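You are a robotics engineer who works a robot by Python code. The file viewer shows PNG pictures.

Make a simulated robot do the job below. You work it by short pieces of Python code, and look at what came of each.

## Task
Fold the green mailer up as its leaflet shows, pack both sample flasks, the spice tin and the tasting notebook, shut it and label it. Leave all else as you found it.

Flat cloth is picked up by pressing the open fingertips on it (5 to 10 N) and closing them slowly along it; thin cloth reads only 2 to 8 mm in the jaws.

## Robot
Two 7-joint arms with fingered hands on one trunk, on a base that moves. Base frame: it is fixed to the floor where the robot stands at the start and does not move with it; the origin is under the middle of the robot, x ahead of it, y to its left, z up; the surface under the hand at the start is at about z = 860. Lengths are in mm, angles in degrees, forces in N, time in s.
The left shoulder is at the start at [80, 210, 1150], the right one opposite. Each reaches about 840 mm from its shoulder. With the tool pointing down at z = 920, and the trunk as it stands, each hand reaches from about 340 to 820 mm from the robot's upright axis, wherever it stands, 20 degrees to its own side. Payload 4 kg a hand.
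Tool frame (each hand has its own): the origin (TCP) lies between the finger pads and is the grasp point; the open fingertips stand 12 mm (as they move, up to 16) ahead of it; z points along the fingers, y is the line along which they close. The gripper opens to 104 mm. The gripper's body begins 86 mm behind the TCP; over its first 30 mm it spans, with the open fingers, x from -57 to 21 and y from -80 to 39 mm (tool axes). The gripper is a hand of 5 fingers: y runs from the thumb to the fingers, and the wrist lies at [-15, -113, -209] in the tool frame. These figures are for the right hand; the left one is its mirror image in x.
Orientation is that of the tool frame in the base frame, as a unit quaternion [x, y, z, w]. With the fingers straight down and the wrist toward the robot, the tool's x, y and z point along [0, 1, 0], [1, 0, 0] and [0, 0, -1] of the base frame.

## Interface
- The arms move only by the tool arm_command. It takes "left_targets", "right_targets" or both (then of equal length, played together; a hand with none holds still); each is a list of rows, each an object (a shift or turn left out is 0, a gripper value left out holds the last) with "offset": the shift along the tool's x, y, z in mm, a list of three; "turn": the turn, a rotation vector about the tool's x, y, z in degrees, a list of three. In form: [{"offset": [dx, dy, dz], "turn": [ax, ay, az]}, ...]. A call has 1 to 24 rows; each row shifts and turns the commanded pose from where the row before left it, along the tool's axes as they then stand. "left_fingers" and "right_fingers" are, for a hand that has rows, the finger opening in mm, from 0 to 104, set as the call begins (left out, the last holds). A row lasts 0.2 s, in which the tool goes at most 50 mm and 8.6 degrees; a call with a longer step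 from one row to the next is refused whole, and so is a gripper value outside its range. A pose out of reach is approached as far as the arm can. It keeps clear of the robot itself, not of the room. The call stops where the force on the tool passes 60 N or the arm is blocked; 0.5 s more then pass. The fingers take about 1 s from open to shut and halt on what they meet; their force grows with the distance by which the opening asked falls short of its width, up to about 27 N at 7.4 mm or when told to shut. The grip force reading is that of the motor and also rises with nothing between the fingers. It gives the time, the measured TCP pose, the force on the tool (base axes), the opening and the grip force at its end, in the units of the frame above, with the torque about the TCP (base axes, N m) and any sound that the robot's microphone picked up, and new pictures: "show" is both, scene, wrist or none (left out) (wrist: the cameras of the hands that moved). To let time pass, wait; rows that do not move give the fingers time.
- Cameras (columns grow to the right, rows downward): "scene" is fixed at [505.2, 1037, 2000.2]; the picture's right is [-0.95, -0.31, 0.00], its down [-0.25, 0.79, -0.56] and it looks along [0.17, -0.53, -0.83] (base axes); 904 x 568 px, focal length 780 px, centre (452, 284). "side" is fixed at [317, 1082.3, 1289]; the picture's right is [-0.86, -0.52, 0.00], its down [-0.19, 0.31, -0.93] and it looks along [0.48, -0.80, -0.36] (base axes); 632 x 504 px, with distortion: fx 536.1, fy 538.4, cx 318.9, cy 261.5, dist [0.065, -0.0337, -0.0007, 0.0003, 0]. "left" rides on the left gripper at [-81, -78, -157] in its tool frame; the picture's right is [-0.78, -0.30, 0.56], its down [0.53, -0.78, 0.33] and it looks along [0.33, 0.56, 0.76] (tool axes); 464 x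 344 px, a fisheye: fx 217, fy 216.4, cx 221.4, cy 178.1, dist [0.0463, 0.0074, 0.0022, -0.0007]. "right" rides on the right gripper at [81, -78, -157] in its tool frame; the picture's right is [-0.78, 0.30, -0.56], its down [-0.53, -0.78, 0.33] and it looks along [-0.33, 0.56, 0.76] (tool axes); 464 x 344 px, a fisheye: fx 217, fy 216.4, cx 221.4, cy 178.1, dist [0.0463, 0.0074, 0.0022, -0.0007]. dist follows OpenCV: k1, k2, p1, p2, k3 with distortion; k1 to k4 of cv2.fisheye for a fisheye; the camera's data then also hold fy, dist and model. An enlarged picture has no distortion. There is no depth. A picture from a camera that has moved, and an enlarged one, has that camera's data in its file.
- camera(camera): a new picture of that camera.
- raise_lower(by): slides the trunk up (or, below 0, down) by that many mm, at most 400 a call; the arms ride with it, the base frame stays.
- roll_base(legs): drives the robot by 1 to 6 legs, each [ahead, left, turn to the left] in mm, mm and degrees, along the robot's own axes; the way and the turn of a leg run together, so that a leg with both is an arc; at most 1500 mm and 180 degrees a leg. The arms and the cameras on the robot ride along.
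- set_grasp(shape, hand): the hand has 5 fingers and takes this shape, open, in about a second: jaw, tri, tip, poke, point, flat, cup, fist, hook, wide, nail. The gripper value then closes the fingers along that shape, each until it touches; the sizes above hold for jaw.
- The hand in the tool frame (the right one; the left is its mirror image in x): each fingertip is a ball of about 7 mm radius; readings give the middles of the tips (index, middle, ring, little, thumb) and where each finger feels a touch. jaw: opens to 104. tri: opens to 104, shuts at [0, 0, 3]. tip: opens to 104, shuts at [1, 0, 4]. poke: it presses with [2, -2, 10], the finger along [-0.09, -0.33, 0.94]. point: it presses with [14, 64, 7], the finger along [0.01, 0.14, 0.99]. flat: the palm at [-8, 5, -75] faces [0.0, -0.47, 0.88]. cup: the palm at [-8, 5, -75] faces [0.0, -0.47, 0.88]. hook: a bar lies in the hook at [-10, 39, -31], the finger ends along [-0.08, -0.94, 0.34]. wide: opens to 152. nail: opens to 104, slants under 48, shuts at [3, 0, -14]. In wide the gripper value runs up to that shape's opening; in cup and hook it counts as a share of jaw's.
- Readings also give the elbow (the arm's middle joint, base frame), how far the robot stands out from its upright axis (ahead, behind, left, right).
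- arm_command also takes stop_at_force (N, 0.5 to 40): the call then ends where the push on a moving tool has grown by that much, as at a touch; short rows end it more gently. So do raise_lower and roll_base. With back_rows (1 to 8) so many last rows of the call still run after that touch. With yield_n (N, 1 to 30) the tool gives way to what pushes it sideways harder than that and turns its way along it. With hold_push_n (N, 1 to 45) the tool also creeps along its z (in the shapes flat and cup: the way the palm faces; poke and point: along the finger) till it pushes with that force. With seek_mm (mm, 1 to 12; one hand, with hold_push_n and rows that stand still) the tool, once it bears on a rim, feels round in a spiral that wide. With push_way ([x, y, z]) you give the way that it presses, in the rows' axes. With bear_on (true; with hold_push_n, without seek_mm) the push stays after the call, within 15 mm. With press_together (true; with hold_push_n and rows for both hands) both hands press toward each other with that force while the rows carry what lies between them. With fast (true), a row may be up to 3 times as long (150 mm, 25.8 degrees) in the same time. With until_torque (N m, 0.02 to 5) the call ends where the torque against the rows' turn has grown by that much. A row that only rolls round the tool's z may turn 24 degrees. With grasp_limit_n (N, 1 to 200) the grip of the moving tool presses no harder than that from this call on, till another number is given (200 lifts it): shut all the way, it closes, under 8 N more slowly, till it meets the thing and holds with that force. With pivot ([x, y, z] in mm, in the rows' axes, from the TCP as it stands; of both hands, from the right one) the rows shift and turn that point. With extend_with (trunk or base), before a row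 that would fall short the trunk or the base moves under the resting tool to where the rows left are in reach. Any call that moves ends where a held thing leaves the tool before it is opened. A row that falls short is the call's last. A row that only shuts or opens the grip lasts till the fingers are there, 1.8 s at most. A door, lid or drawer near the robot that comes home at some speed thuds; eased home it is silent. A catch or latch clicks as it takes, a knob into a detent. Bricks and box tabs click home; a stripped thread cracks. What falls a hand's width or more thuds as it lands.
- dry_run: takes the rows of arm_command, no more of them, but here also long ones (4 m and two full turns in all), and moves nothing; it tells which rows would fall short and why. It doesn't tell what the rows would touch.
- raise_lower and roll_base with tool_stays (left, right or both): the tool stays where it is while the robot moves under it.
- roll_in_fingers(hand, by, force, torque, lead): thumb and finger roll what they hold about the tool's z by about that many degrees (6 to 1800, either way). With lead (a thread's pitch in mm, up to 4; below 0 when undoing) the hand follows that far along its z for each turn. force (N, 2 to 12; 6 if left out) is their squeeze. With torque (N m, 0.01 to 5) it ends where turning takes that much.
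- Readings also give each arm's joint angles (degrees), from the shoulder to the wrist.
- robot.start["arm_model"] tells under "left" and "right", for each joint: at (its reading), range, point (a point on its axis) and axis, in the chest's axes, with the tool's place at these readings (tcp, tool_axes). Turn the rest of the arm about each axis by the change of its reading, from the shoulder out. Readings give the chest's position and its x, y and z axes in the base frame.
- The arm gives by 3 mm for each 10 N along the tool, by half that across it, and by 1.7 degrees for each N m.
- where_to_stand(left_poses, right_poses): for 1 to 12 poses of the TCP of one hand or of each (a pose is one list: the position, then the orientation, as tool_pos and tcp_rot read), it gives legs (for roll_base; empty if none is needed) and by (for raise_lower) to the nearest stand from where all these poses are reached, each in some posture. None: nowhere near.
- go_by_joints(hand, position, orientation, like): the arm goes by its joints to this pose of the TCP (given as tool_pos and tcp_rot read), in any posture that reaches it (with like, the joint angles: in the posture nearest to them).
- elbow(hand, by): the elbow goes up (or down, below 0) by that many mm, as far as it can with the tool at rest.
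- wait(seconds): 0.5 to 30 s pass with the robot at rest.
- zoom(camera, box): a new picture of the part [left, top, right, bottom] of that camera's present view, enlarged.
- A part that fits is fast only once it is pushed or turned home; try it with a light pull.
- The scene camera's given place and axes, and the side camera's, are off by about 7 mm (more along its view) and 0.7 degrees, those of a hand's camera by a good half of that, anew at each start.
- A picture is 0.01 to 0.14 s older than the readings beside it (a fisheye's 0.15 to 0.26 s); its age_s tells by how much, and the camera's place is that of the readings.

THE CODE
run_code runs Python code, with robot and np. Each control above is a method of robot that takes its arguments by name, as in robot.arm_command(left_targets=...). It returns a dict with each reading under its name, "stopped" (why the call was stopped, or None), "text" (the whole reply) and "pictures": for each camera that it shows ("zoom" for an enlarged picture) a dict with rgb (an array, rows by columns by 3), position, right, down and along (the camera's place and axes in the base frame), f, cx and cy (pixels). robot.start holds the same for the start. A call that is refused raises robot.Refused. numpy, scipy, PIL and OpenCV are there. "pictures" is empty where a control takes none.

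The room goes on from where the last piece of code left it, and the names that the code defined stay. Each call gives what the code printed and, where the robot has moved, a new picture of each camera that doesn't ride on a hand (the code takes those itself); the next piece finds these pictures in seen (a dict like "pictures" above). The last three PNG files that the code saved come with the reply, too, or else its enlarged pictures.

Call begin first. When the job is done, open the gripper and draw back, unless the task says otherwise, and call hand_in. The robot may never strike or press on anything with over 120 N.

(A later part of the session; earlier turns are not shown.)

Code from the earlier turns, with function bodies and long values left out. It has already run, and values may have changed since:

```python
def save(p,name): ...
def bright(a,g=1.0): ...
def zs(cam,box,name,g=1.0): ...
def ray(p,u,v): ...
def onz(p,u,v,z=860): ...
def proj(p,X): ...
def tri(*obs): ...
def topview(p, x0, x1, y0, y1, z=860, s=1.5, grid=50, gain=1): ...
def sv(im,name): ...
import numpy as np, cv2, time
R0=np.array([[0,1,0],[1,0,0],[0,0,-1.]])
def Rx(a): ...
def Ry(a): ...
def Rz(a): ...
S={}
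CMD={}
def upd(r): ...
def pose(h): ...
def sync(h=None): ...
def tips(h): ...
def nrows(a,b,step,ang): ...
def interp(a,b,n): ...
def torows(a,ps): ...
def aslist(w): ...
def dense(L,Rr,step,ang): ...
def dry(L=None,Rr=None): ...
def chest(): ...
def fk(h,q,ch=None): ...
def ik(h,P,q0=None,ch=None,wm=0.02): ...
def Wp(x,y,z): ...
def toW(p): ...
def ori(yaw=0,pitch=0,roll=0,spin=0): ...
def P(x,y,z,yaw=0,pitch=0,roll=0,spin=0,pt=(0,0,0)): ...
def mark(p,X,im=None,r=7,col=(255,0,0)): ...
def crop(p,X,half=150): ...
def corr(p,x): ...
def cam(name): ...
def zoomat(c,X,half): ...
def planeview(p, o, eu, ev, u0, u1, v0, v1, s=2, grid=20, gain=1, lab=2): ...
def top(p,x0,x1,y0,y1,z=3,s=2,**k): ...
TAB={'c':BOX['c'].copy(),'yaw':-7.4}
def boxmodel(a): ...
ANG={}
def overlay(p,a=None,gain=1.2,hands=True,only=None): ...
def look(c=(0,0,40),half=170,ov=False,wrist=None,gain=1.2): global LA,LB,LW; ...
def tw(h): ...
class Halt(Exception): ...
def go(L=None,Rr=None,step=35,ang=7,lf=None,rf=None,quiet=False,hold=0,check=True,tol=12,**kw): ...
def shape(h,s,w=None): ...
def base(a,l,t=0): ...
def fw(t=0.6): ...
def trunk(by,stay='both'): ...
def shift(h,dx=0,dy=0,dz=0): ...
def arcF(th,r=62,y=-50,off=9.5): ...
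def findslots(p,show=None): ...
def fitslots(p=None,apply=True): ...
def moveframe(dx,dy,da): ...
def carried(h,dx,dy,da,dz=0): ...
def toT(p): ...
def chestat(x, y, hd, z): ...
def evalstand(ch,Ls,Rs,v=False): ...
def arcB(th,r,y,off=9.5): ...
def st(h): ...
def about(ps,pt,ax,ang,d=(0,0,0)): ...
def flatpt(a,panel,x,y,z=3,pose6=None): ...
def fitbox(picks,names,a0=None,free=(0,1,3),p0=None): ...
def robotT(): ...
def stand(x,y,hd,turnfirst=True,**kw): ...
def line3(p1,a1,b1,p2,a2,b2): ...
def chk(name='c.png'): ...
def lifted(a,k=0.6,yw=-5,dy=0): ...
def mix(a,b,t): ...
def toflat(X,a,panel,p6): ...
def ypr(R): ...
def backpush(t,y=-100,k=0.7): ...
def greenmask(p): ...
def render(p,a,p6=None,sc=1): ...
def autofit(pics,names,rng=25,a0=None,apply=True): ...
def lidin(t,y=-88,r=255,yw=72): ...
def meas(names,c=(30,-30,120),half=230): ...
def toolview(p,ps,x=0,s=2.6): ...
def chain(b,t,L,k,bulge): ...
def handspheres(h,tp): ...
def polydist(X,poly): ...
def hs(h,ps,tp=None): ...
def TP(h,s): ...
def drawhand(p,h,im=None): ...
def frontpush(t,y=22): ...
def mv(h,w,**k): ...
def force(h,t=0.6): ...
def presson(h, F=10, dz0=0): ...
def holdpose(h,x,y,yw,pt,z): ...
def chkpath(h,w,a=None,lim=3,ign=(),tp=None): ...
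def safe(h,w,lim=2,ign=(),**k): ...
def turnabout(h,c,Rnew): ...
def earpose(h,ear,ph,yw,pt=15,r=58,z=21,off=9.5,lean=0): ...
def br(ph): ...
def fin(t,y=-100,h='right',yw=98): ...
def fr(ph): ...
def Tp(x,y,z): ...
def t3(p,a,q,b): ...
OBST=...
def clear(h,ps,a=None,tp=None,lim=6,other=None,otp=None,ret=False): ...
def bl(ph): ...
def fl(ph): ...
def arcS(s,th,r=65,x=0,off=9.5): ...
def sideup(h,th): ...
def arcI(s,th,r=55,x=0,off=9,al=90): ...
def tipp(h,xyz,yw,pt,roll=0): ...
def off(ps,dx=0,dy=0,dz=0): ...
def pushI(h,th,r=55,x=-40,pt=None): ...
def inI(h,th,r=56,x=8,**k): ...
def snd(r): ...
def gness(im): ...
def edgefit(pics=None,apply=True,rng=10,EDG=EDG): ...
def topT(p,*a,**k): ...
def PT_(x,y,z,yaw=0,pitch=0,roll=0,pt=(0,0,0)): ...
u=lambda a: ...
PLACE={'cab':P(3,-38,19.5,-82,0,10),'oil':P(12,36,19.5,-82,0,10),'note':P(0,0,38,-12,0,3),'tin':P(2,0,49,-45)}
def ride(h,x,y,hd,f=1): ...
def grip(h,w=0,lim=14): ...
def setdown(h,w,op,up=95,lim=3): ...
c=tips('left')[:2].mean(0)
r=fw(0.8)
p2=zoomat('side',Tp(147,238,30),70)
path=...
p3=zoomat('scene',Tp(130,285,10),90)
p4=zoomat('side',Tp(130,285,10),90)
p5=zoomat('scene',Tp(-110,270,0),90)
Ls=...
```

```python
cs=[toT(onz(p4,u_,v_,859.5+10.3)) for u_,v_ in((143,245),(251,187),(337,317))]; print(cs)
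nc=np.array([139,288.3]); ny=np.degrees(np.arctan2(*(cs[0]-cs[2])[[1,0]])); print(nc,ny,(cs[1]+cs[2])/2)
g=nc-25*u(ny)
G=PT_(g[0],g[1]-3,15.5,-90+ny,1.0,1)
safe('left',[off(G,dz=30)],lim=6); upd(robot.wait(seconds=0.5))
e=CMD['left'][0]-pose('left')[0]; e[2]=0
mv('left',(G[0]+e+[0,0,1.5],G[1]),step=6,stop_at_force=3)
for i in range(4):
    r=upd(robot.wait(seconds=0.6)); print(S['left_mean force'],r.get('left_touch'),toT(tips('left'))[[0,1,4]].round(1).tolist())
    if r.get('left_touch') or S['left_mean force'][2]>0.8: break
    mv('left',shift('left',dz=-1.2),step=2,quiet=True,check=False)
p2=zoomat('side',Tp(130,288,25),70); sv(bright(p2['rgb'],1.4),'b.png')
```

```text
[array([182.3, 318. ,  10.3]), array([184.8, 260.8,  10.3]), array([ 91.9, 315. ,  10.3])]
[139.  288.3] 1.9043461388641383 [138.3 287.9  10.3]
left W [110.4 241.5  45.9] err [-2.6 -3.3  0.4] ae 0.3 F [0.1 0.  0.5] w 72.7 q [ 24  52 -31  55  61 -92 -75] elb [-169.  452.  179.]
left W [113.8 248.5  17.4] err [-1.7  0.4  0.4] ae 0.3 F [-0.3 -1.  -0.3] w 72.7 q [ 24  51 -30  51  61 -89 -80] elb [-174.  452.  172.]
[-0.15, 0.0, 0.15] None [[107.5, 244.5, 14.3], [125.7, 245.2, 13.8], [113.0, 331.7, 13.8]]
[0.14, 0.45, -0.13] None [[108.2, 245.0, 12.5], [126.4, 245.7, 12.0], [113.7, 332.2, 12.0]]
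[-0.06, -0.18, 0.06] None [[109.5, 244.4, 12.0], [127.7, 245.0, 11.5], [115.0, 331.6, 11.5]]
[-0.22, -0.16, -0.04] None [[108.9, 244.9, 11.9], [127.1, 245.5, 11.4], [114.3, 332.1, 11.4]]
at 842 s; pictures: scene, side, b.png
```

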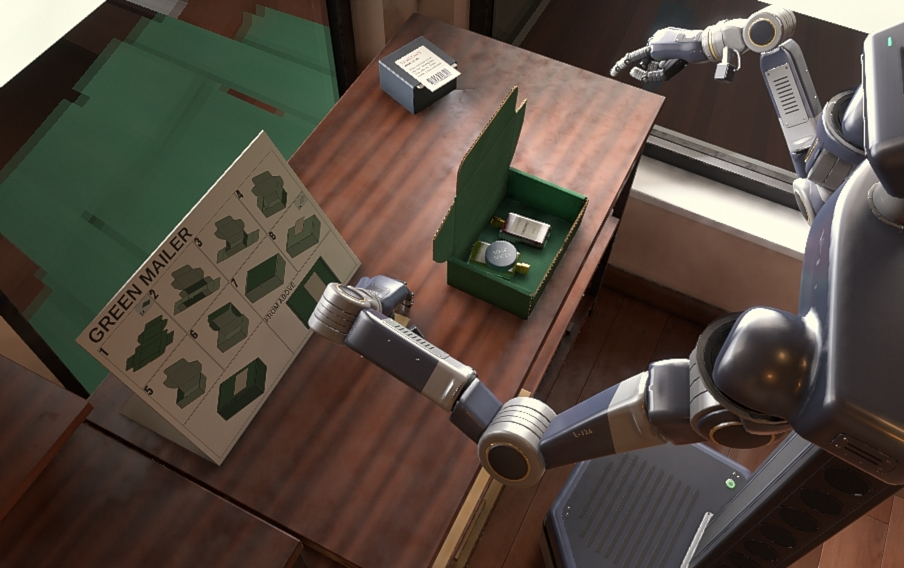

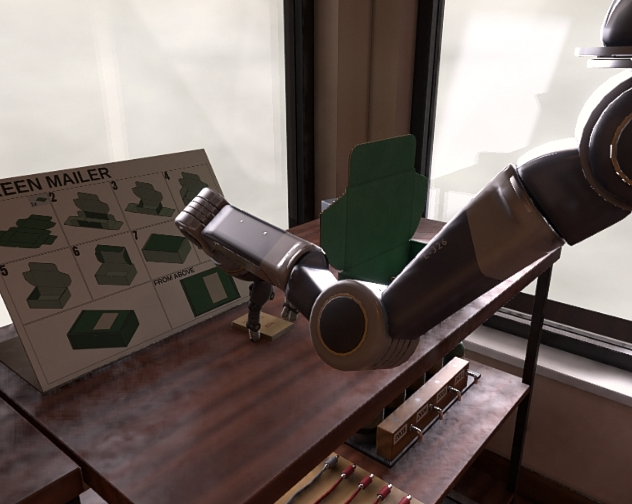

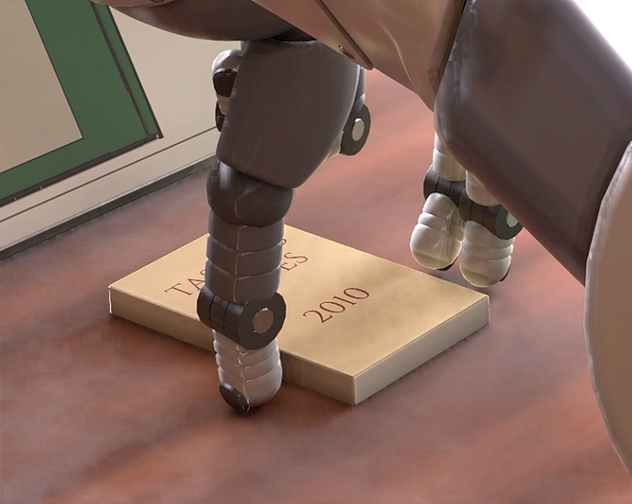

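```python
for i in range(4):
    r=upd(robot.wait(seconds=0.6)); print(S['left_mean force'],r.get('left_touch'),toT(tips('left'))[[0,1,4]].round(1).tolist())
    if r.get('left_touch') or S['left_mean force'][2]>0.8: break
    mv('left',shift('left',dz=-1.2),step=2,quiet=True,check=False)
grip('left',lim=5); r=fw(1.0); print(S['left_width'],S['left_grasp_force'],toT(tips('left'))[[0,1,4]])
def shT(h,dx=0,dy=0,dz=0): return (CMD[h][0]+Rz(TAB['yaw'])@np.array([dx,dy,dz],float),CMD[h][1])
print(dry([shT('left',dx=-130),shT('left',dx=-255)],None))
r=mv('left',shT('left',dx=-100),step=8,hold_push_n=2); snd(r); r=fw(0.5); print(S['left_width'],toT(tips('left'))[[0,1,4]])
p2=zoomat('side',Tp(30,288,25),90); sv(bright(p2['rgb'],1.4),'b.png')
p=cam('left'); sv(cv2.resize(p['rgb'],None,fx=1.5,fy=1.5),'a.png')
```

```text
[-0.12, 0.05, -0.26] None [[107.8, 244.6, 10.5], [126.0, 245.2, 10.0], [113.3, 331.8, 10.0]]
[-0.18, -0.32, 2.35] [None, None, None, None, [-3.7, -50.1, 11.4]] [[106.6, 243.2, 8.5], [124.8, 243.8, 8.1], [112.9, 330.7, 8.4]]
width 52.8 grip 5.3 touch [[-9.2, 24.1, 4.5], [9.0, 25.3, 4.3], None, None, [-1.2, -38.0, 5.7]] F [0.1, 0.5, 2.7]
left F [-1.2  1.1  2.3] T [0.14, 0.04, 0.0] [('left_touch', [[-8.5, 24.9, 3.7], [9.4, 25.1, 4.1], None, None, [-1.9, -37.9, 6.5]])]
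right F [0.4 0.1 0.4] T [0.0, -0.01, 0.0] []
52.8 4.6 [[106.1 256.6   8.1]
 [123.8 257.    7.9]
 [112.  325.    8.2]]
every row is in reach
left fingertips at the last pose, as now bent (base frame): [[532.0, 434.0, 866.0], [550.0, 432.0, 867.0], [567.0, 467.0, 934.0], [578.0, 467.0, 940.0], [547.0, 502.0, 866.0]]
left W [ 13.8 242.   12.2] err [0. 0. 0.] ae 0.0 F [0.8 0.8 3.3] w 51.7 q [ 34  32 -33  81  55 -97 -72] elb [-257.  452.  111.]
left F [1.7 0.1 3.2] T [0.15, 0.04, -0.06] [('left_touch', [[-8.9, 24.8, 4.2], [8.7, 25.2, 4.7], None, None, [-1.1, -36.5, 6.2]])]
right F [ 0.3 -0.  -0.6] T [0.0, -0.02, -0.01] []
51.7 [[  6.9 255.8   8.6]
 [ 24.6 256.4   7.4]
 [ 12.9 325.1   8.4]]
at 851 s; pictures: scene, side, b.png, a.png
```

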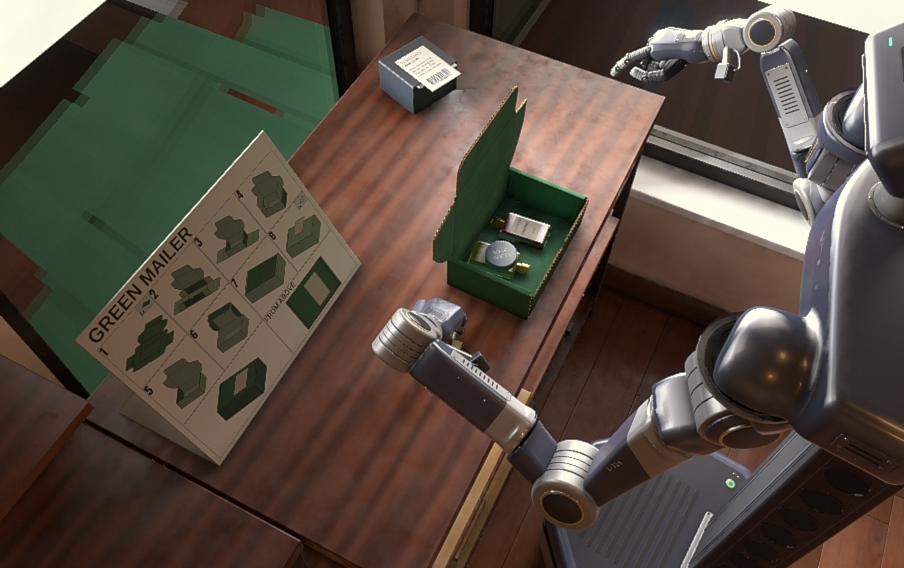

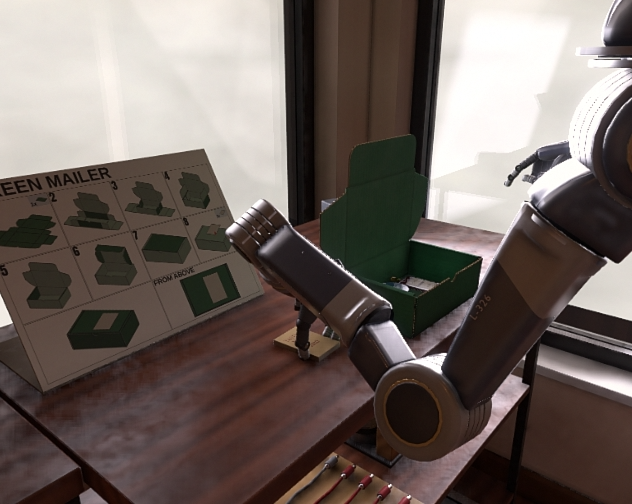

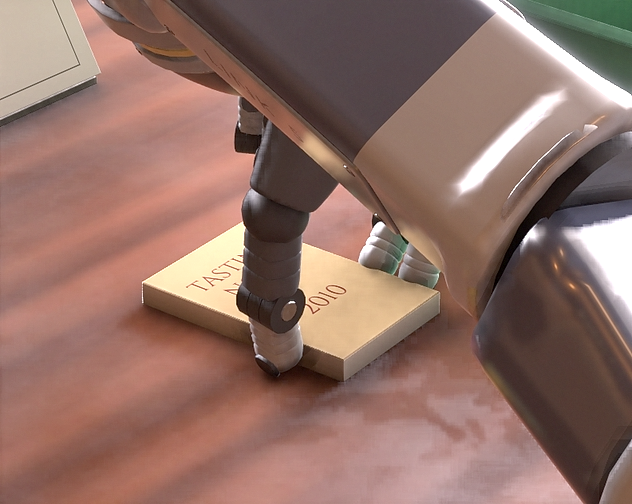

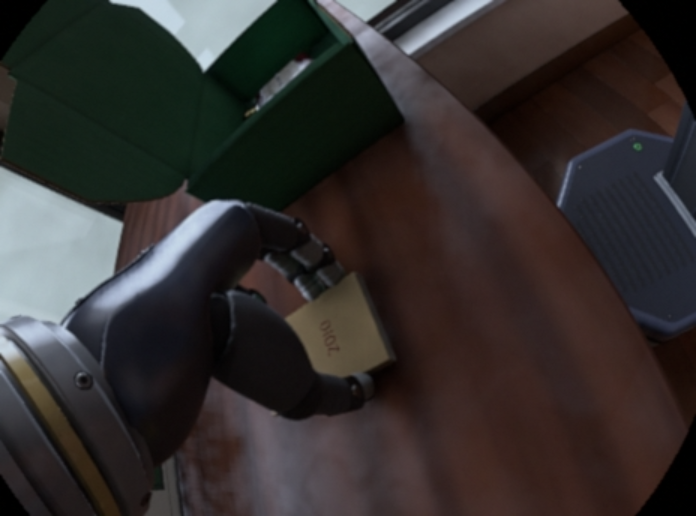

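```python
x0=toT(pose('left')[0])[0]
r=mv('left',shT('left',dx=-100-x0),step=8,hold_push_n=2); snd(r); r=fw(0.5); print(S['left_width'],toT(tips('left'))[[0,1,4]])
p2=zoomat('side',Tp(-90,288,15),75); sv(bright(p2['rgb'],1.4),'b.png')
p=zoomat('left',Tp(-100,288,5),70); sv(topT(p,-170,-30,230,350,z=10.3,s=4,grid=10,gain=1.5),'a.png')
```

```text
left W [-100.2  235.3   11.7] err [0. 0. 0.] ae 0.0 F [ 0.2 -0.5  0.7] w 51.7 q [  43   11  -34  106   47 -107  -73] elb [-354.  408.   77.]
left F [ 0.1 -0.9  1.2] T [0.06, 0.01, -0.02] [('left_touch', [[-8.7, 25.0, 3.8], [9.0, 25.3, 4.0], None, None, [-0.7, -36.3, 4.9]])]
right F [0.4 0.1 0.2] T [-0.03, -0.02, 0.0] []
51.7 [[-107.   255.3    8.1]
 [ -89.3  256.     7. ]
 [-101.1  324.7    8. ]]
at 855 s; pictures: scene, side, b.png, a.png
```

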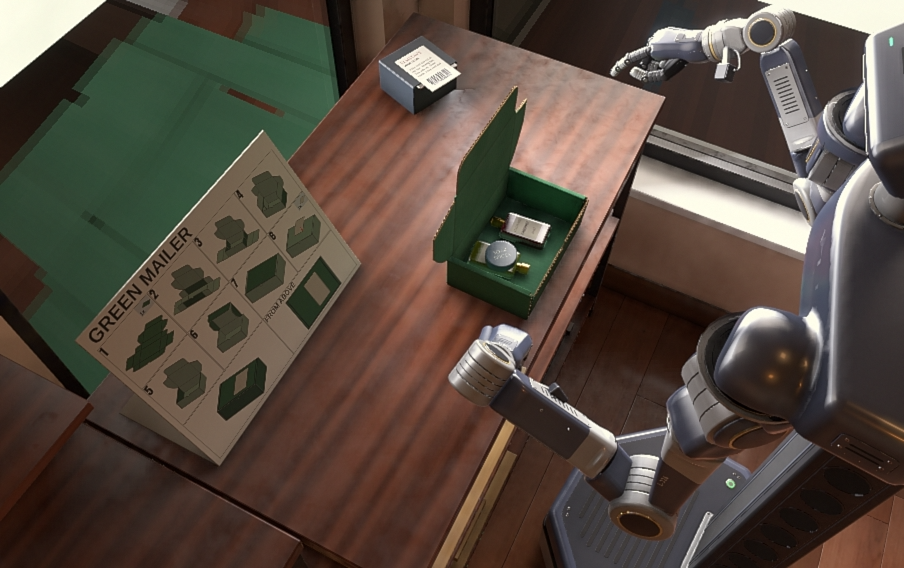

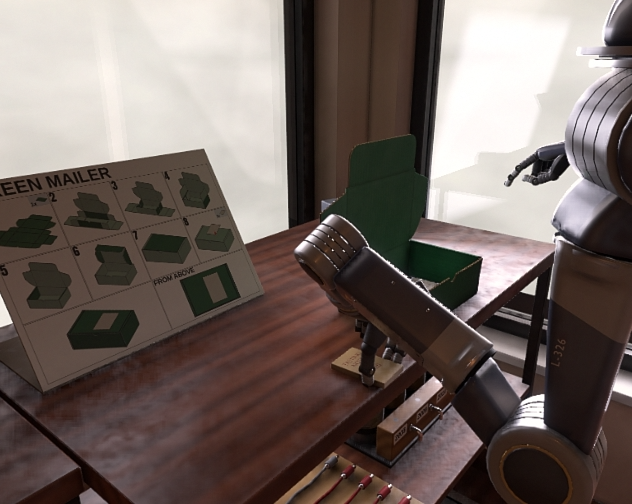

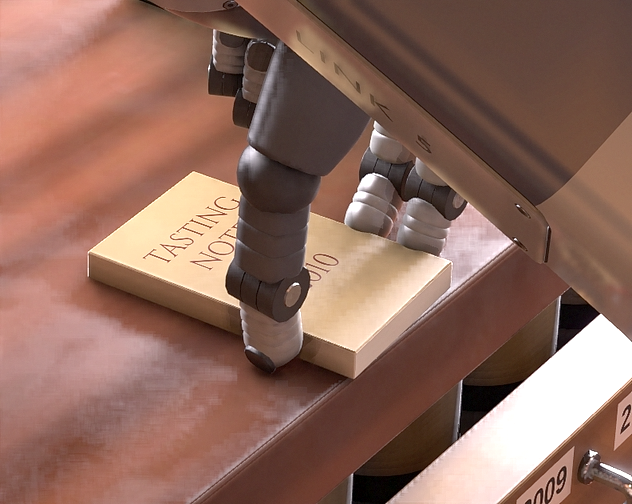

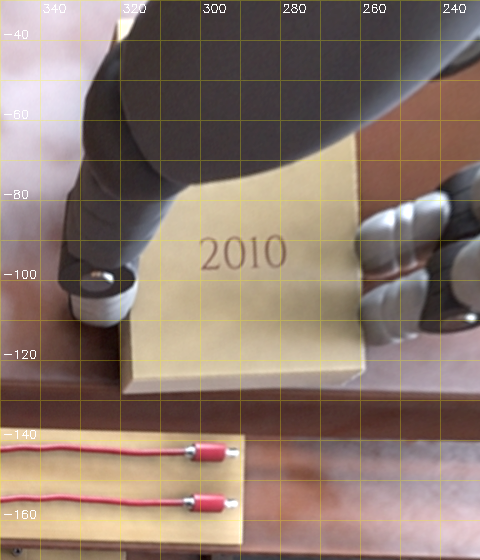

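```python
r=mv('left',shT('left',dx=-33,dz=0.5),step=4,stop_at_force=5); snd(r); r=fw(0.5); print(S['left_width'],toT(tips('left'))[[0,1,4]])
p2=zoomat('side',Tp(-115,288,10),65); sv(bright(p2['rgb'],1.4),'b.png')
print([toT(onz(p2,u_,v_,859.5+10.3)) for u_,v_ in((100,250),)])
p=zoomat('left',Tp(-125,288,5),70); sv(topT(p,-190,-50,230,350,z=10.3,s=4,grid=10,gain=1.5),'a.png')
```

```text
left W [-133.6  233.3   14. ] err [-0.4 -0.2  1.8] ae 0.1 F [ 0.7 -0.3  0.3] w 51.9 q [  45    4  -33  113   43 -110  -76] elb [-390.  388.   74.]
left F [ 0.   0.  -0.1] T [0.03, -0.03, -0.02] [('left_touch', [[-8.8, 24.8, 3.6], [8.7, 25.3, 3.6], None, None, [0.5, -33.0, 3.3]])]
right F [-0.1  0.1  0.3] T [-0.02, 0.03, 0.0] []
51.9 [[-140.5  254.9   10.4]
 [-122.9  255.5    9.2]
 [-134.7  324.2   10.1]]
[array([-71.1, 319.7,  10.3])]
at 858 s; pictures: scene, side, b.png, a.png
```

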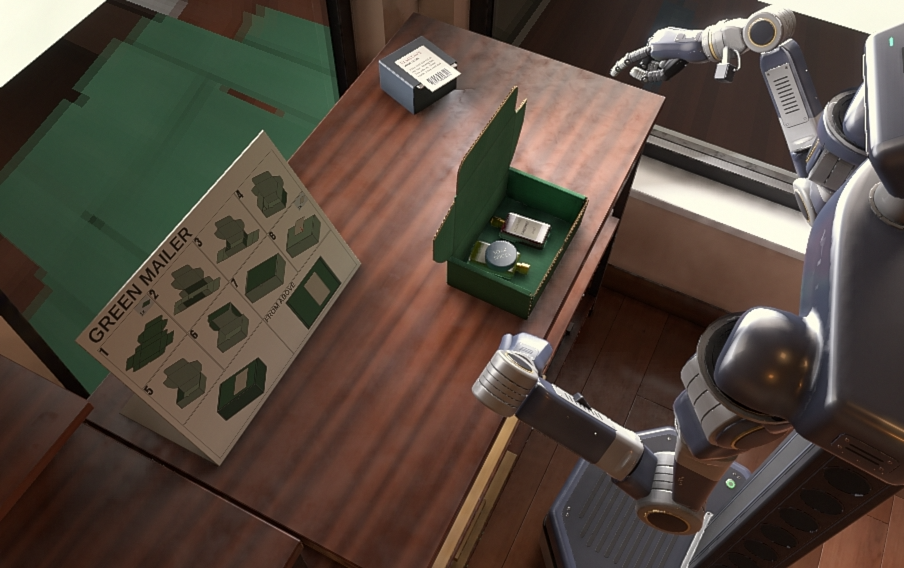

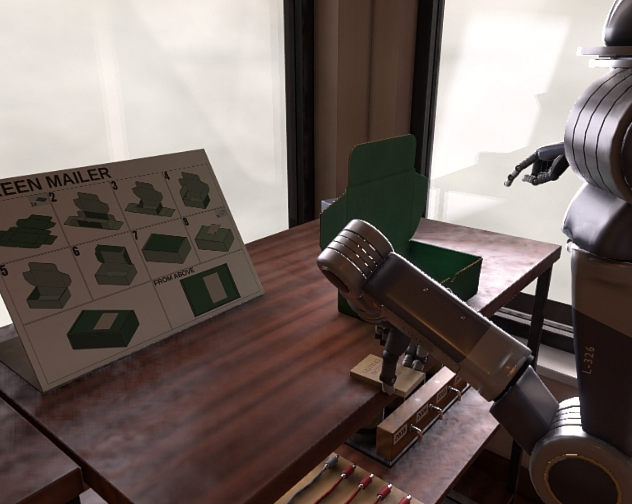

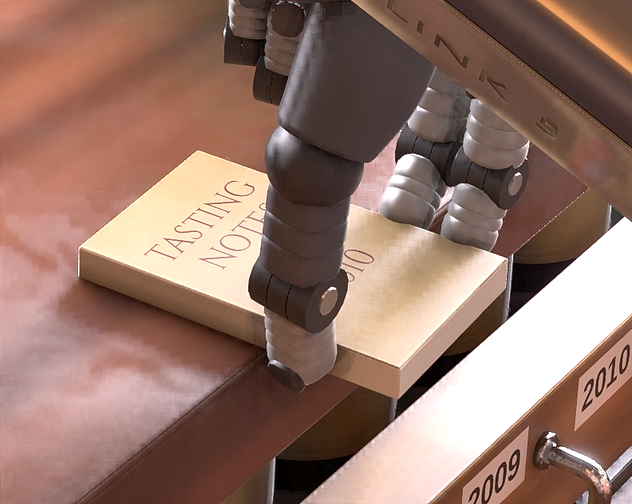

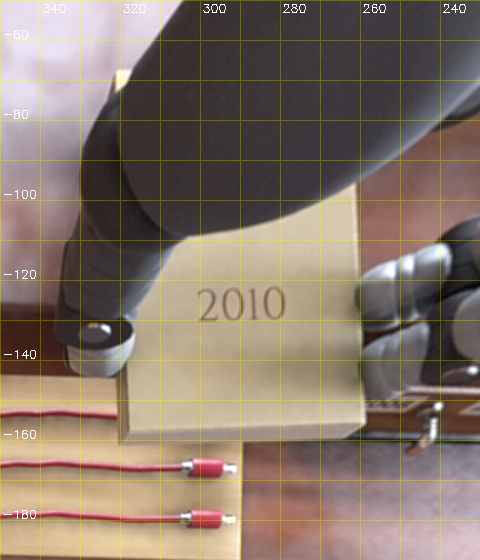

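```python
a_,b_=[toT(onz(p2,u_,v_,859.5+10.3)) for u_,v_ in((79,247),(400,370))]; ed=[toT(onz(p2,u_,v_,859.5)) for u_,v_ in((100,482),(250,358))]
print(a_,b_,(a_+b_)/2,ed)
assert (a_[0]+b_[0])/2>ed[1][0]+4
go(CMD['left'],None,lf=66,hold=4,quiet=True,check=False); r=fw(0.5); snd(r); print(toT(tips('left'))[[0,1,4]])
r=mv('left',shT('left',dx=-5),step=3,quiet=True,check=False)
r=mv('left',shT('left',dz=-4.5),step=2,stop_at_force=2,quiet=True,check=False); r=fw(0.5); print(toT(tips('left'))[[0,1,4]])
p2=zoomat('side',Tp(-115,288,10),65); sv(bright(p2['rgb'],1.4),'b.png')
```

```text
[-66.2 321.8  10.3] [-156.   319.4   10.3] [-111.1  320.6   10.3] [array([-116.7,  385.8,    0. ]), array([-117.9,  323.6,    0. ])]
left F [-0.4  0.3 -0.9] T [-0.02, -0.0, 0.0] []
right F [ 0.6 -1.  -0.9] T [0.01, 0.01, -0.02] []
[[-140.1  245.3   11.1]
 [-122.1  245.5   10.6]
 [-134.5  327.3   10.2]]
STOPPED: stopped in row 3 (left hand): the force on the tool changed by as much as was asked; the commanded pose now lies on the row's line, as far along as the tool got
left F [0.5 0.8 2.6] T [-0.12, 0.02, -0.04] [('left_touch', [None, [11.3, 40.2, 11.8], None, None, None])]
right F [-0.1  1.5  0.1] T [0.04, 0.02, 0.01] []
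[[-144.   244.3    8.3]
 [-126.3  244.7    8.3]
 [-138.4  326.3    7.1]]
at 862 s; pictures: scene, side, b.png
```

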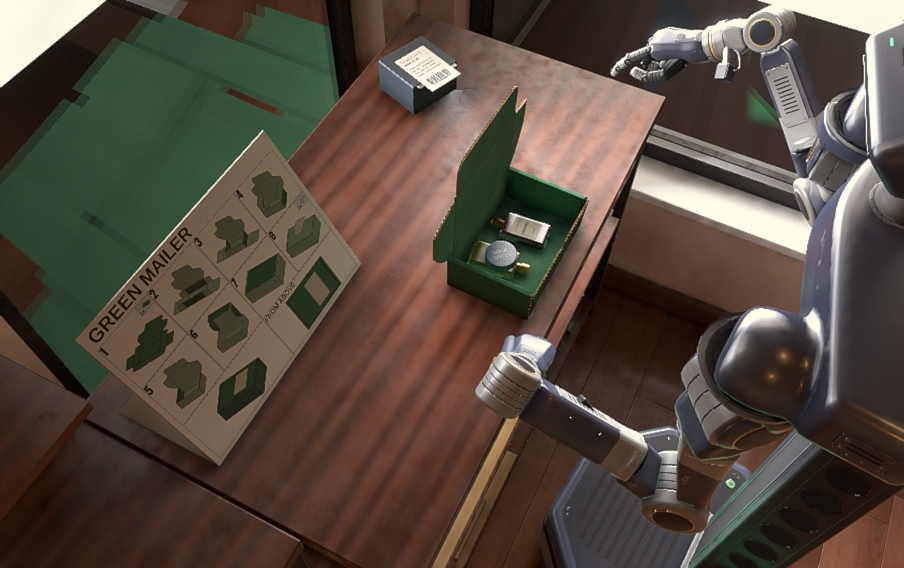

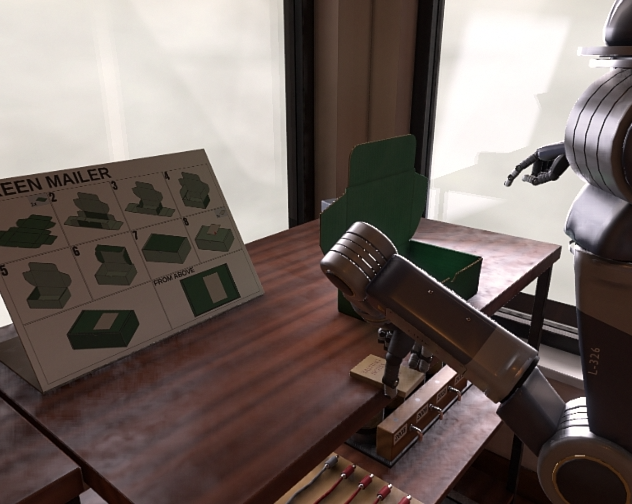

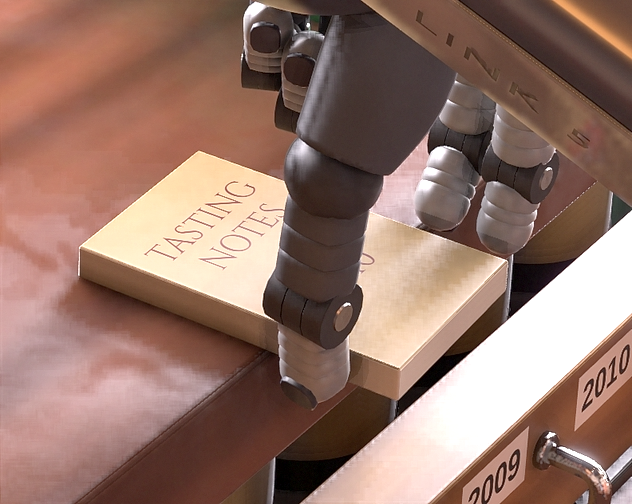

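```python
mv('left',shT('left',dx=-4,dz=0.5),step=2,quiet=True,check=False); r=fw(0.5); t=toT(tips('left')); print(t[[0,1,4]])
r=mv('left',shT('left',dz=-(t[[0,1,4],2].mean()-5.0)),step=2,stop_at_force=2,quiet=True,check=False); r=fw(0.5); print(toT(tips('left'))[[0,1,4]])
p2=zoomat('side',Tp(-115,288,10),65); sv(bright(p2['rgb'],1.4),'b.png')
```

```text
left F [ 0.4 -0.   0.1] T [0.01, 0.02, -0.03] []
right F [ 0.6 -0.8  0.4] T [0.0, -0.01, -0.01] []
[[-148.5  242.8    7.6]
 [-130.8  243.3    7.5]
 [-142.5  324.8    6. ]]
left F [0.2 0.3 0. ] T [-0.01, -0.02, 0.01] []
right F [-1.   0.7  0.1] T [-0.02, -0.01, 0.0] []
[[-147.6  244.9    6.5]
 [-129.9  245.4    6.5]
 [-140.9  326.9    5.8]]
at 865 s; pictures: scene, side, b.png
```

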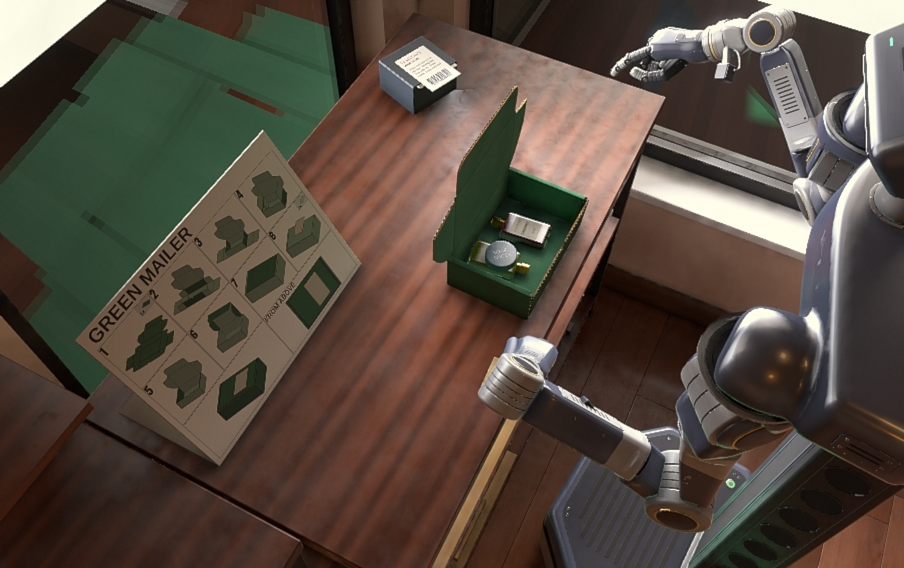

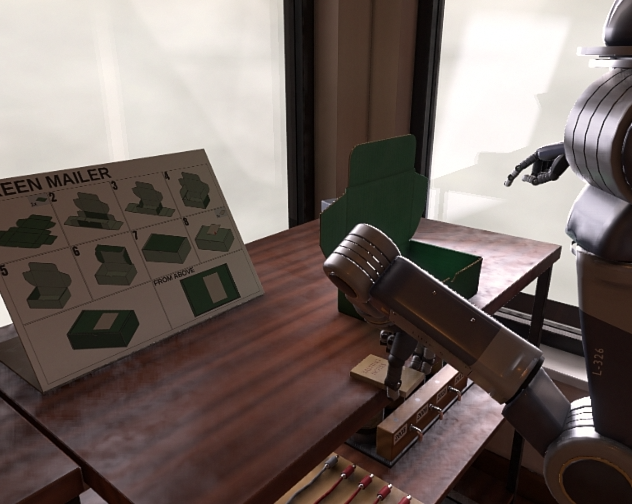

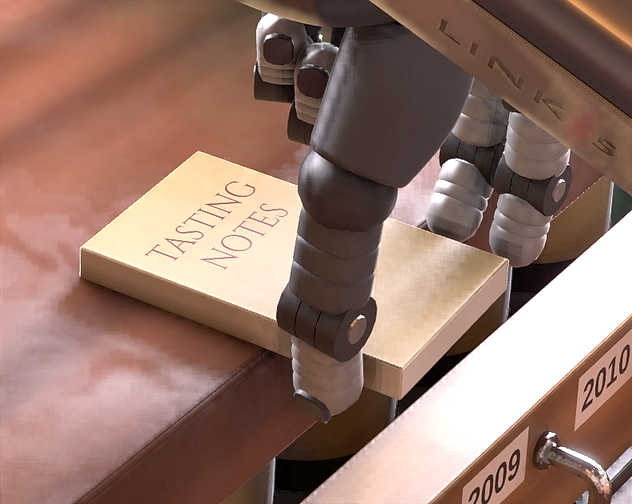

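```python
mv('left',shT('left',dz=-1.5,dy=1),step=2,quiet=True,check=False); r=fw(0.5); print(toT(tips('left'))[[0,1,4]])
grip('left',lim=10); r=fw(0.8); print(S['left_width'],S['left_grasp_force'],toT(tips('left'))[[0,1,4]])
GN=pose('left')
p2=zoomat('side',Tp(-115,288,10),65); sv(bright(p2['rgb'],1.4),'a.png')
r=mv('left',[shT('left',dz=7),shT('left',dx=50,dz=9)],step=4,quiet=True); snd(r)
for i in range(3): r=upd(robot.wait(seconds=1.5)); print(S['left_width'],r.get('left_touch'))
p2=zoomat('side',Tp(-65,288,15),65); sv(bright(p2['rgb'],1.4),'b.png')
```

```text
left F [0.2 0.9 0. ] T [-0.02, -0.02, 0.03] []
right F [ 0.9  1.3 -0.3] T [0.02, 0.01, -0.02] []
[[-147.9  246.9    3.8]
 [-130.2  247.4    3.8]
 [-141.3  328.9    3.2]]
width 52.1 grip 10.1 touch [[-9.9, 28.3, 4.4], [9.0, 27.4, 3.6], None, None, [0.2, -29.8, 2.7]] F [-0.4, -0.2, 0.2]
left F [ 0.7 -0.1 -0.5] T [-0.01, 0.03, 0.0] [('left_touch', [[-9.3, 27.7, 3.2], [9.7, 28.5, 4.2], None, None, [-0.1, -30.3, 3.8]])]
right F [-0.2 -0.4  0.3] T [0.03, -0.04, 0.0] []
52.1 9.8 [[-148.7  253.5    3. ]
 [-130.2  254.7    3. ]
 [-141.8  321.9    3.1]]
51.8 [[-8.7, 28.1, 4.7], [9.0, 27.9, 3.8], None, None, [0.2, -29.3, 3.2]]
51.8 [[-8.3, 27.5, 3.3], [9.3, 27.5, 3.4], None, None, [0.1, -30.8, 3.2]]
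51.9 [[-8.7, 27.2, 3.5], [8.2, 26.6, 4.2], None, None, [-0.9, -29.8, 2.8]]
at 877 s; pictures: scene, side, a.png, b.png
```

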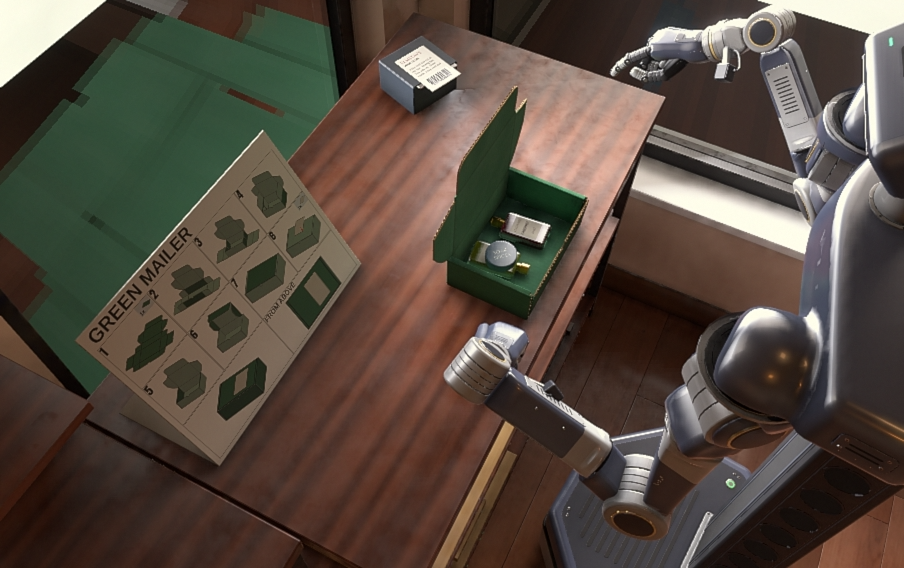

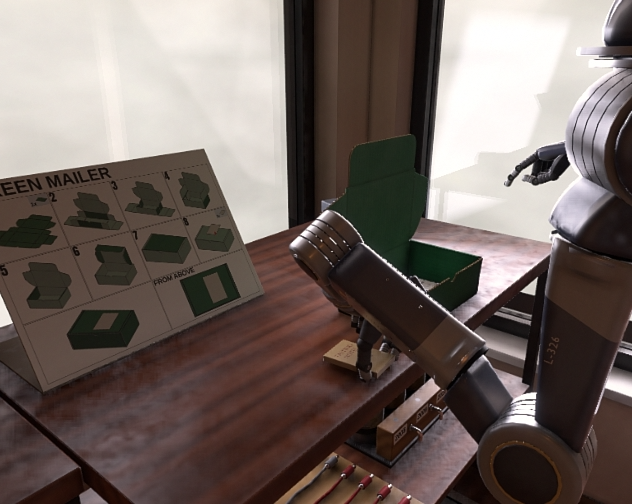

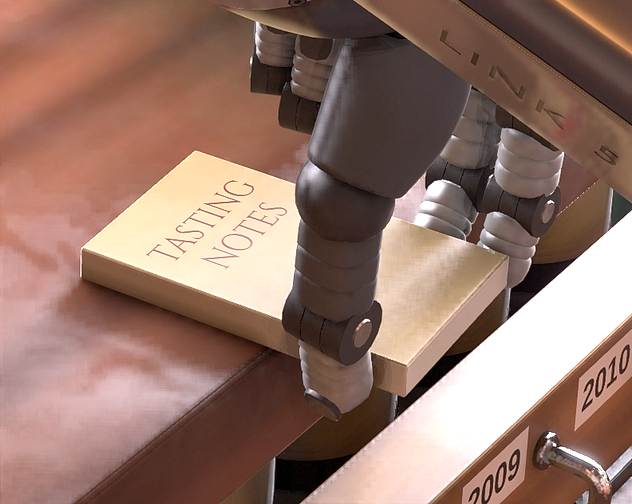

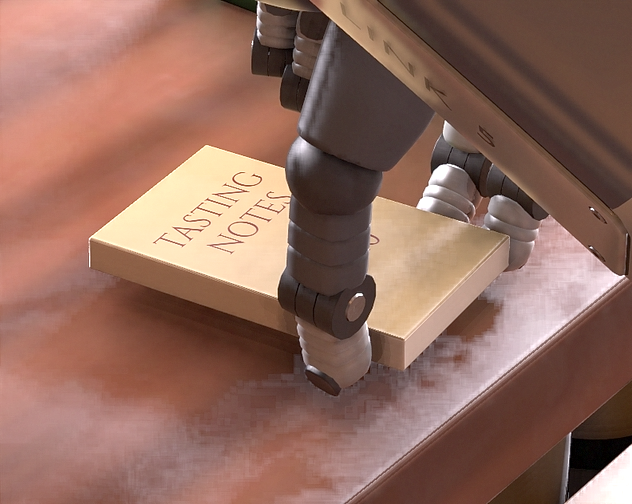

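```python
print(ypr(GN[1]), toT(GN[0]))
PLACE['note']=P(-26,-44.5,32,-83.5,1,1)
print(clear('left',PLACE['note'],lim=20))
path=[PT_(-70,280,60,-88,1,1),P(-45,205,105,-83,1,1),P(-35,100,105,-83,1,1),P(-30,0,100,-83,1,1),off(PLACE['note'],dx=-2,dz=55)]
print(dry(path+[PLACE['note']],None))
safe('left',path,lim=5,step=16,ang=5); r=fw(0.5); print(S['left_width'])
assert S['left_width']>48
setdown('left',PLACE['note'],64,up=85)
safe('left',[P(-60,40,135,-70,0,0),P(-120,200,140,-40,5,0),P(-100,330,140,-20,10,0)],lim=6)
look((0,0,30),135)
```

```text
[-85.    1.2   1.4] [-140.6  287.6    6.6]
mid1-Ir:4 mid2-Ir:5 idx1-Ir:8 mid1-Fr:8 idx2-Ir:9 mid2-Fr:9 mid1-Or:11
every row is in reach
left fingertips at the last pose, as now bent (base frame): [[594.0, 137.0, 888.0], [612.0, 137.0, 889.0], [630.0, 173.0, 957.0], [642.0, 174.0, 962.0], [606.0, 206.0, 888.0]]
left W [-26.7 -44.4  85.4] err [ 1.3  0.1 -1.6] ae 0.4 F [ 1.1 -1.  -0.1] w 52.2 q [ -5  46 -38  79  47 -82 -29] elb [-181.  346.  151.]
left F [-0.2  0.4 -0.9] T [0.02, 0.0, -0.01] [('left_touch', [[-8.0, 27.5, 3.9], [9.2, 28.5, 2.9], None, None, [0.5, -30.4, 2.9]])]
right F [0.5 0.4 0.9] T [0.02, 0.01, -0.02] []
52.5
down [-25.6 -44.8  30.5] [-0.3  0.1 -0.2] [-0.  -0.2  0.9]
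left F [-0.   1.3 -0.7] T [0.02, 0.0, 0.0] [('left_touch', [None, [8.5, 66.6, -37.6], None, None, None])]
right F [ 0.4  0.3 -0.2] T [0.02, -0.01, 0.01] []
left W [-29.  -44.9 114.4] err [ 1.  -0.4 -1.1] ae 0.3 F [ 0.  -0.6 -0.3] w 65.5 q [ -5  49 -38  81  49 -85 -26] elb [-173.  341.  166.]
left W [-102.5  329.6  139. ] err [-2.5 -0.4 -1. ] ae 0.7 F [0.7 0.5 1. ] w 65.5 q [  46    6  -13  138   35 -105  -26] elb [-374.  388.   72.]
at 901 s; pictures: scene, side, a.png, b.png
```

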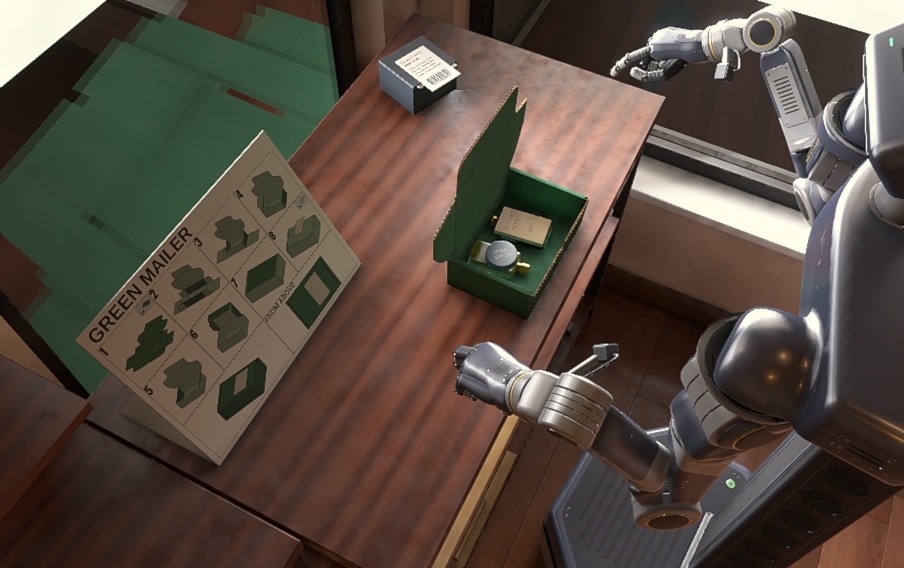

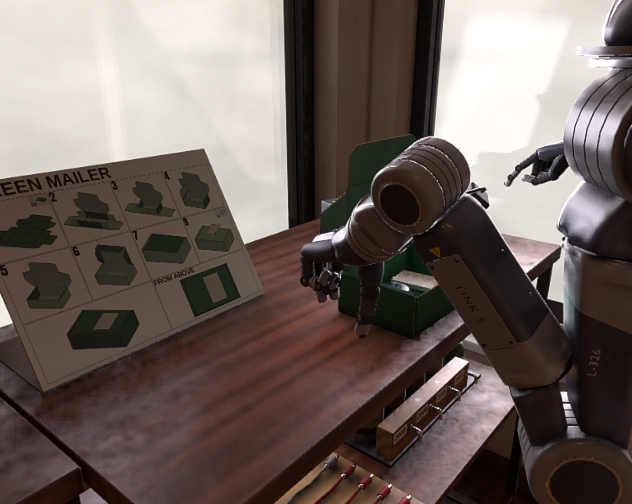

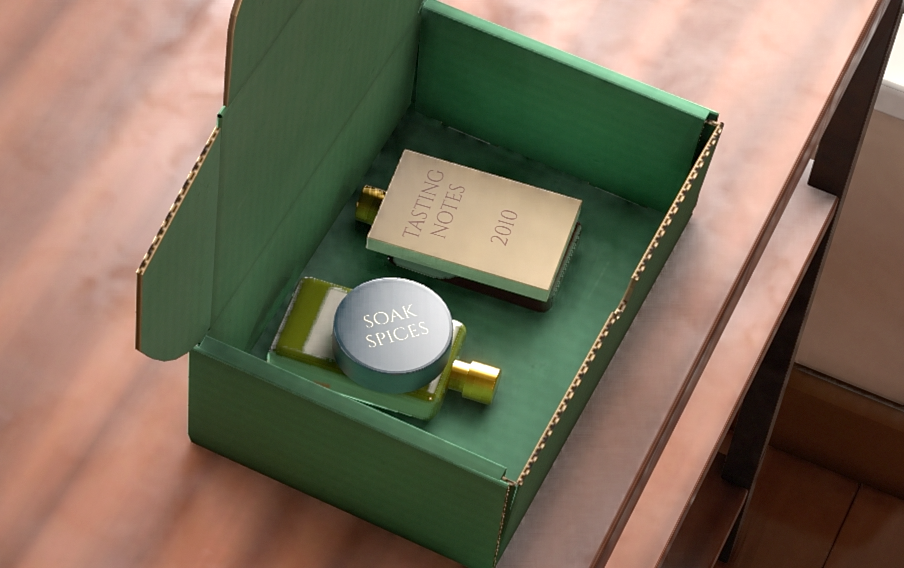

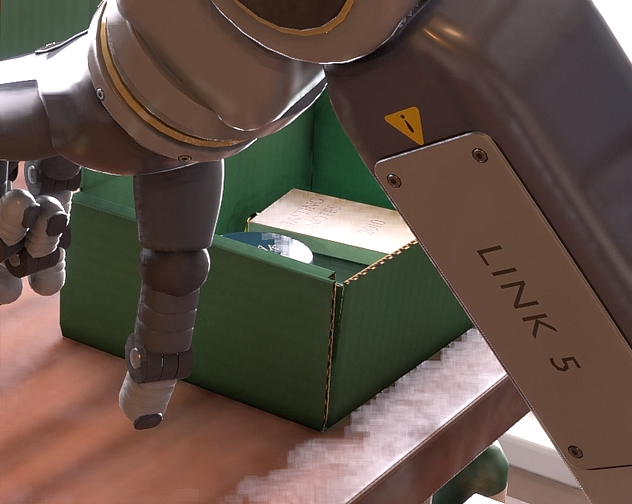

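```python
zs('side',[60,200,265,375],'a.png',2.2)
zs('scene',[170,190,350,430],'b.png',1.8)
def arcT(tau,r=55,y=0,off=9,lid=0):
    H=np.array([76.5-150*np.sin(np.radians(lid)),77+150*np.cos(np.radians(lid))]); t=np.radians(tau+lid)
    q=H+r*np.array([-np.sin(t),np.cos(t)])+off*np.array([np.cos(t),np.sin(t)]); return (q[0],y,q[1])
def arcD(s,th,r=56,z=155,off=9,x0=76):
    t=np.radians(th); return (x0-r*np.sin(t)+off*np.cos(t), s*(108+r*np.cos(t)+off*np.sin(t)), z)
TPL,TPR=TP('left','point'),TP('right','point')
ANG.update(F=87,B=90.5,Lid=0.5,T=4)
BR=tipp('left',(66,20,198),-25,60)
tk=lambda t:tipp('right',arcT(t,55,-25),25,float(np.interp(t,[0,60,135],[-5,5,20])))
for t in(0,30,60,85,110,135):
    a=dict(ANG,T=t); print(t,'R',clear('right',tk(t),a,TPR,10,BR if t<90 else None,TPL),'| L',clear('left',BR,a,TPL,10) if t<90 else '')
for x,y,hd,z in[(-620,80,-3,1380),(-580,80,-3,1380),(-650,80,-3,1330),(-560,80,-3,1330),(-560,80,-3,1420),(-620,80,-3,1440)]:
    print(x,y,hd,z,evalstand(chestat(x,y,hd,z),[BR,off(BR,dx=-100)],[off(tk(0),dz=40)]+[tk(t) for t in(0,60,135)]))
fl_=lambda h,t:tipp(h,arcD(1 if h=='left' else -1,t),(-1 if h=='left' else 1)*float(np.interp(t,[0,40,90,128],[78,65,50,50])),28)
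BF=lambda h:tipp(h,(66,35 if h=='right' else -35,150),20 if h=='right' else -20,48)
for t in(0,30,60,90,128):
    a=dict(ANG,T=105,Dl=t); print(t,'L',clear('left',fl_('left',t),a,TPL,10,BF('right'),TPR),'| R',clear('right',BF('right'),a,TPR,10))
for x,y,hd,z in[(-620,80,-3,1380),(-580,80,-3,1380),(-560,80,-3,1330),(-560,80,-3,1420),(-520,80,-3,1330),(-520,80,-3,1380)]:
    print(x,y,hd,z,evalstand(chestat(x,y,hd,z),[fl_('left',t) for t in(0,60,128)]+[BF('left')],[BF('right')]+[fl_('right',t) for t in(0,60,128)]))
```

```text
0 R idx3-T:5 idx2-T:9 | L idx3-Lid:-1 idx2-Lid:9
30 R idx3-T:4 | L idx3-Lid:-1 idx2-Lid:9
60 R idx3-T:3 | L idx3-Lid:-1 idx2-Lid:9
85 R idx3-T:2 | L idx3-Lid:-1 idx1-T:2 idx2-T:2 mid1-T:5 ring1-T:7 idx2-Lid:9
110 R idx3-T:0 | L 
135 R idx3-T:-1 | L 
-620 80 -3 1380 (np.float64(0.0038979080683547132), np.float64(23.335329320931763))
-580 80 -3 1380 (np.float64(0.0018269215626227828), np.float64(17.140995468128807))
-650 80 -3 1330 (np.float64(0.00208429145491842), np.float64(23.666061838568623))
-560 80 -3 1330 (np.float64(0.009954476905356986), np.float64(9.303345270391517))
-560 80 -3 1420 (np.float64(0.00531692189729796), np.float64(20.931266412963666))
-620 80 -3 1440 (np.float64(0.0012759165157139082), np.float64(29.605184608661474))
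0 L idx2-Dl:0 idx3-Dl:1 idx1-Dl:3 | R idx3-Lid:0 idx2-Lid:8
30 L idx3-Dl:2 idx2-Dl:3 idx1-Dl:8 | R idx3-Lid:0 idx2-Lid:8
60 L idx3-Dl:1 idx2-Dl:4 | R idx3-Lid:0 idx2-Lid:8
90 L idx3-Dl:0 idx2-Dl:4 | R idx3-Lid:0 idx2-Lid:8
128 L idx3-Dl:-0 idx2-Dl:4 idx1-T:8 idx2-T:9 | R idx3-Lid:0 idx2-Lid:8
-620 80 -3 1380 (np.float64(48.01769336410345), np.float64(4.440892098500626e-16))
-580 80 -3 1380 (np.float64(27.06078948304077), np.float64(4.440892098500626e-16))
-560 80 -3 1330 (np.float64(5.9241591731998815), np.float64(4.440892098500626e-16))
-560 80 -3 1420 (np.float64(27.663849887373267), np.float64(4.440892098500626e-16))
-520 80 -3 1330 (np.float64(0.0031626988740647306), np.float64(17.015241459724834))
-520 80 -3 1380 (np.float64(0.0027759002985291454), np.float64(5.7997787679510635))
at 901 s; pictures: a.png, b.png
```

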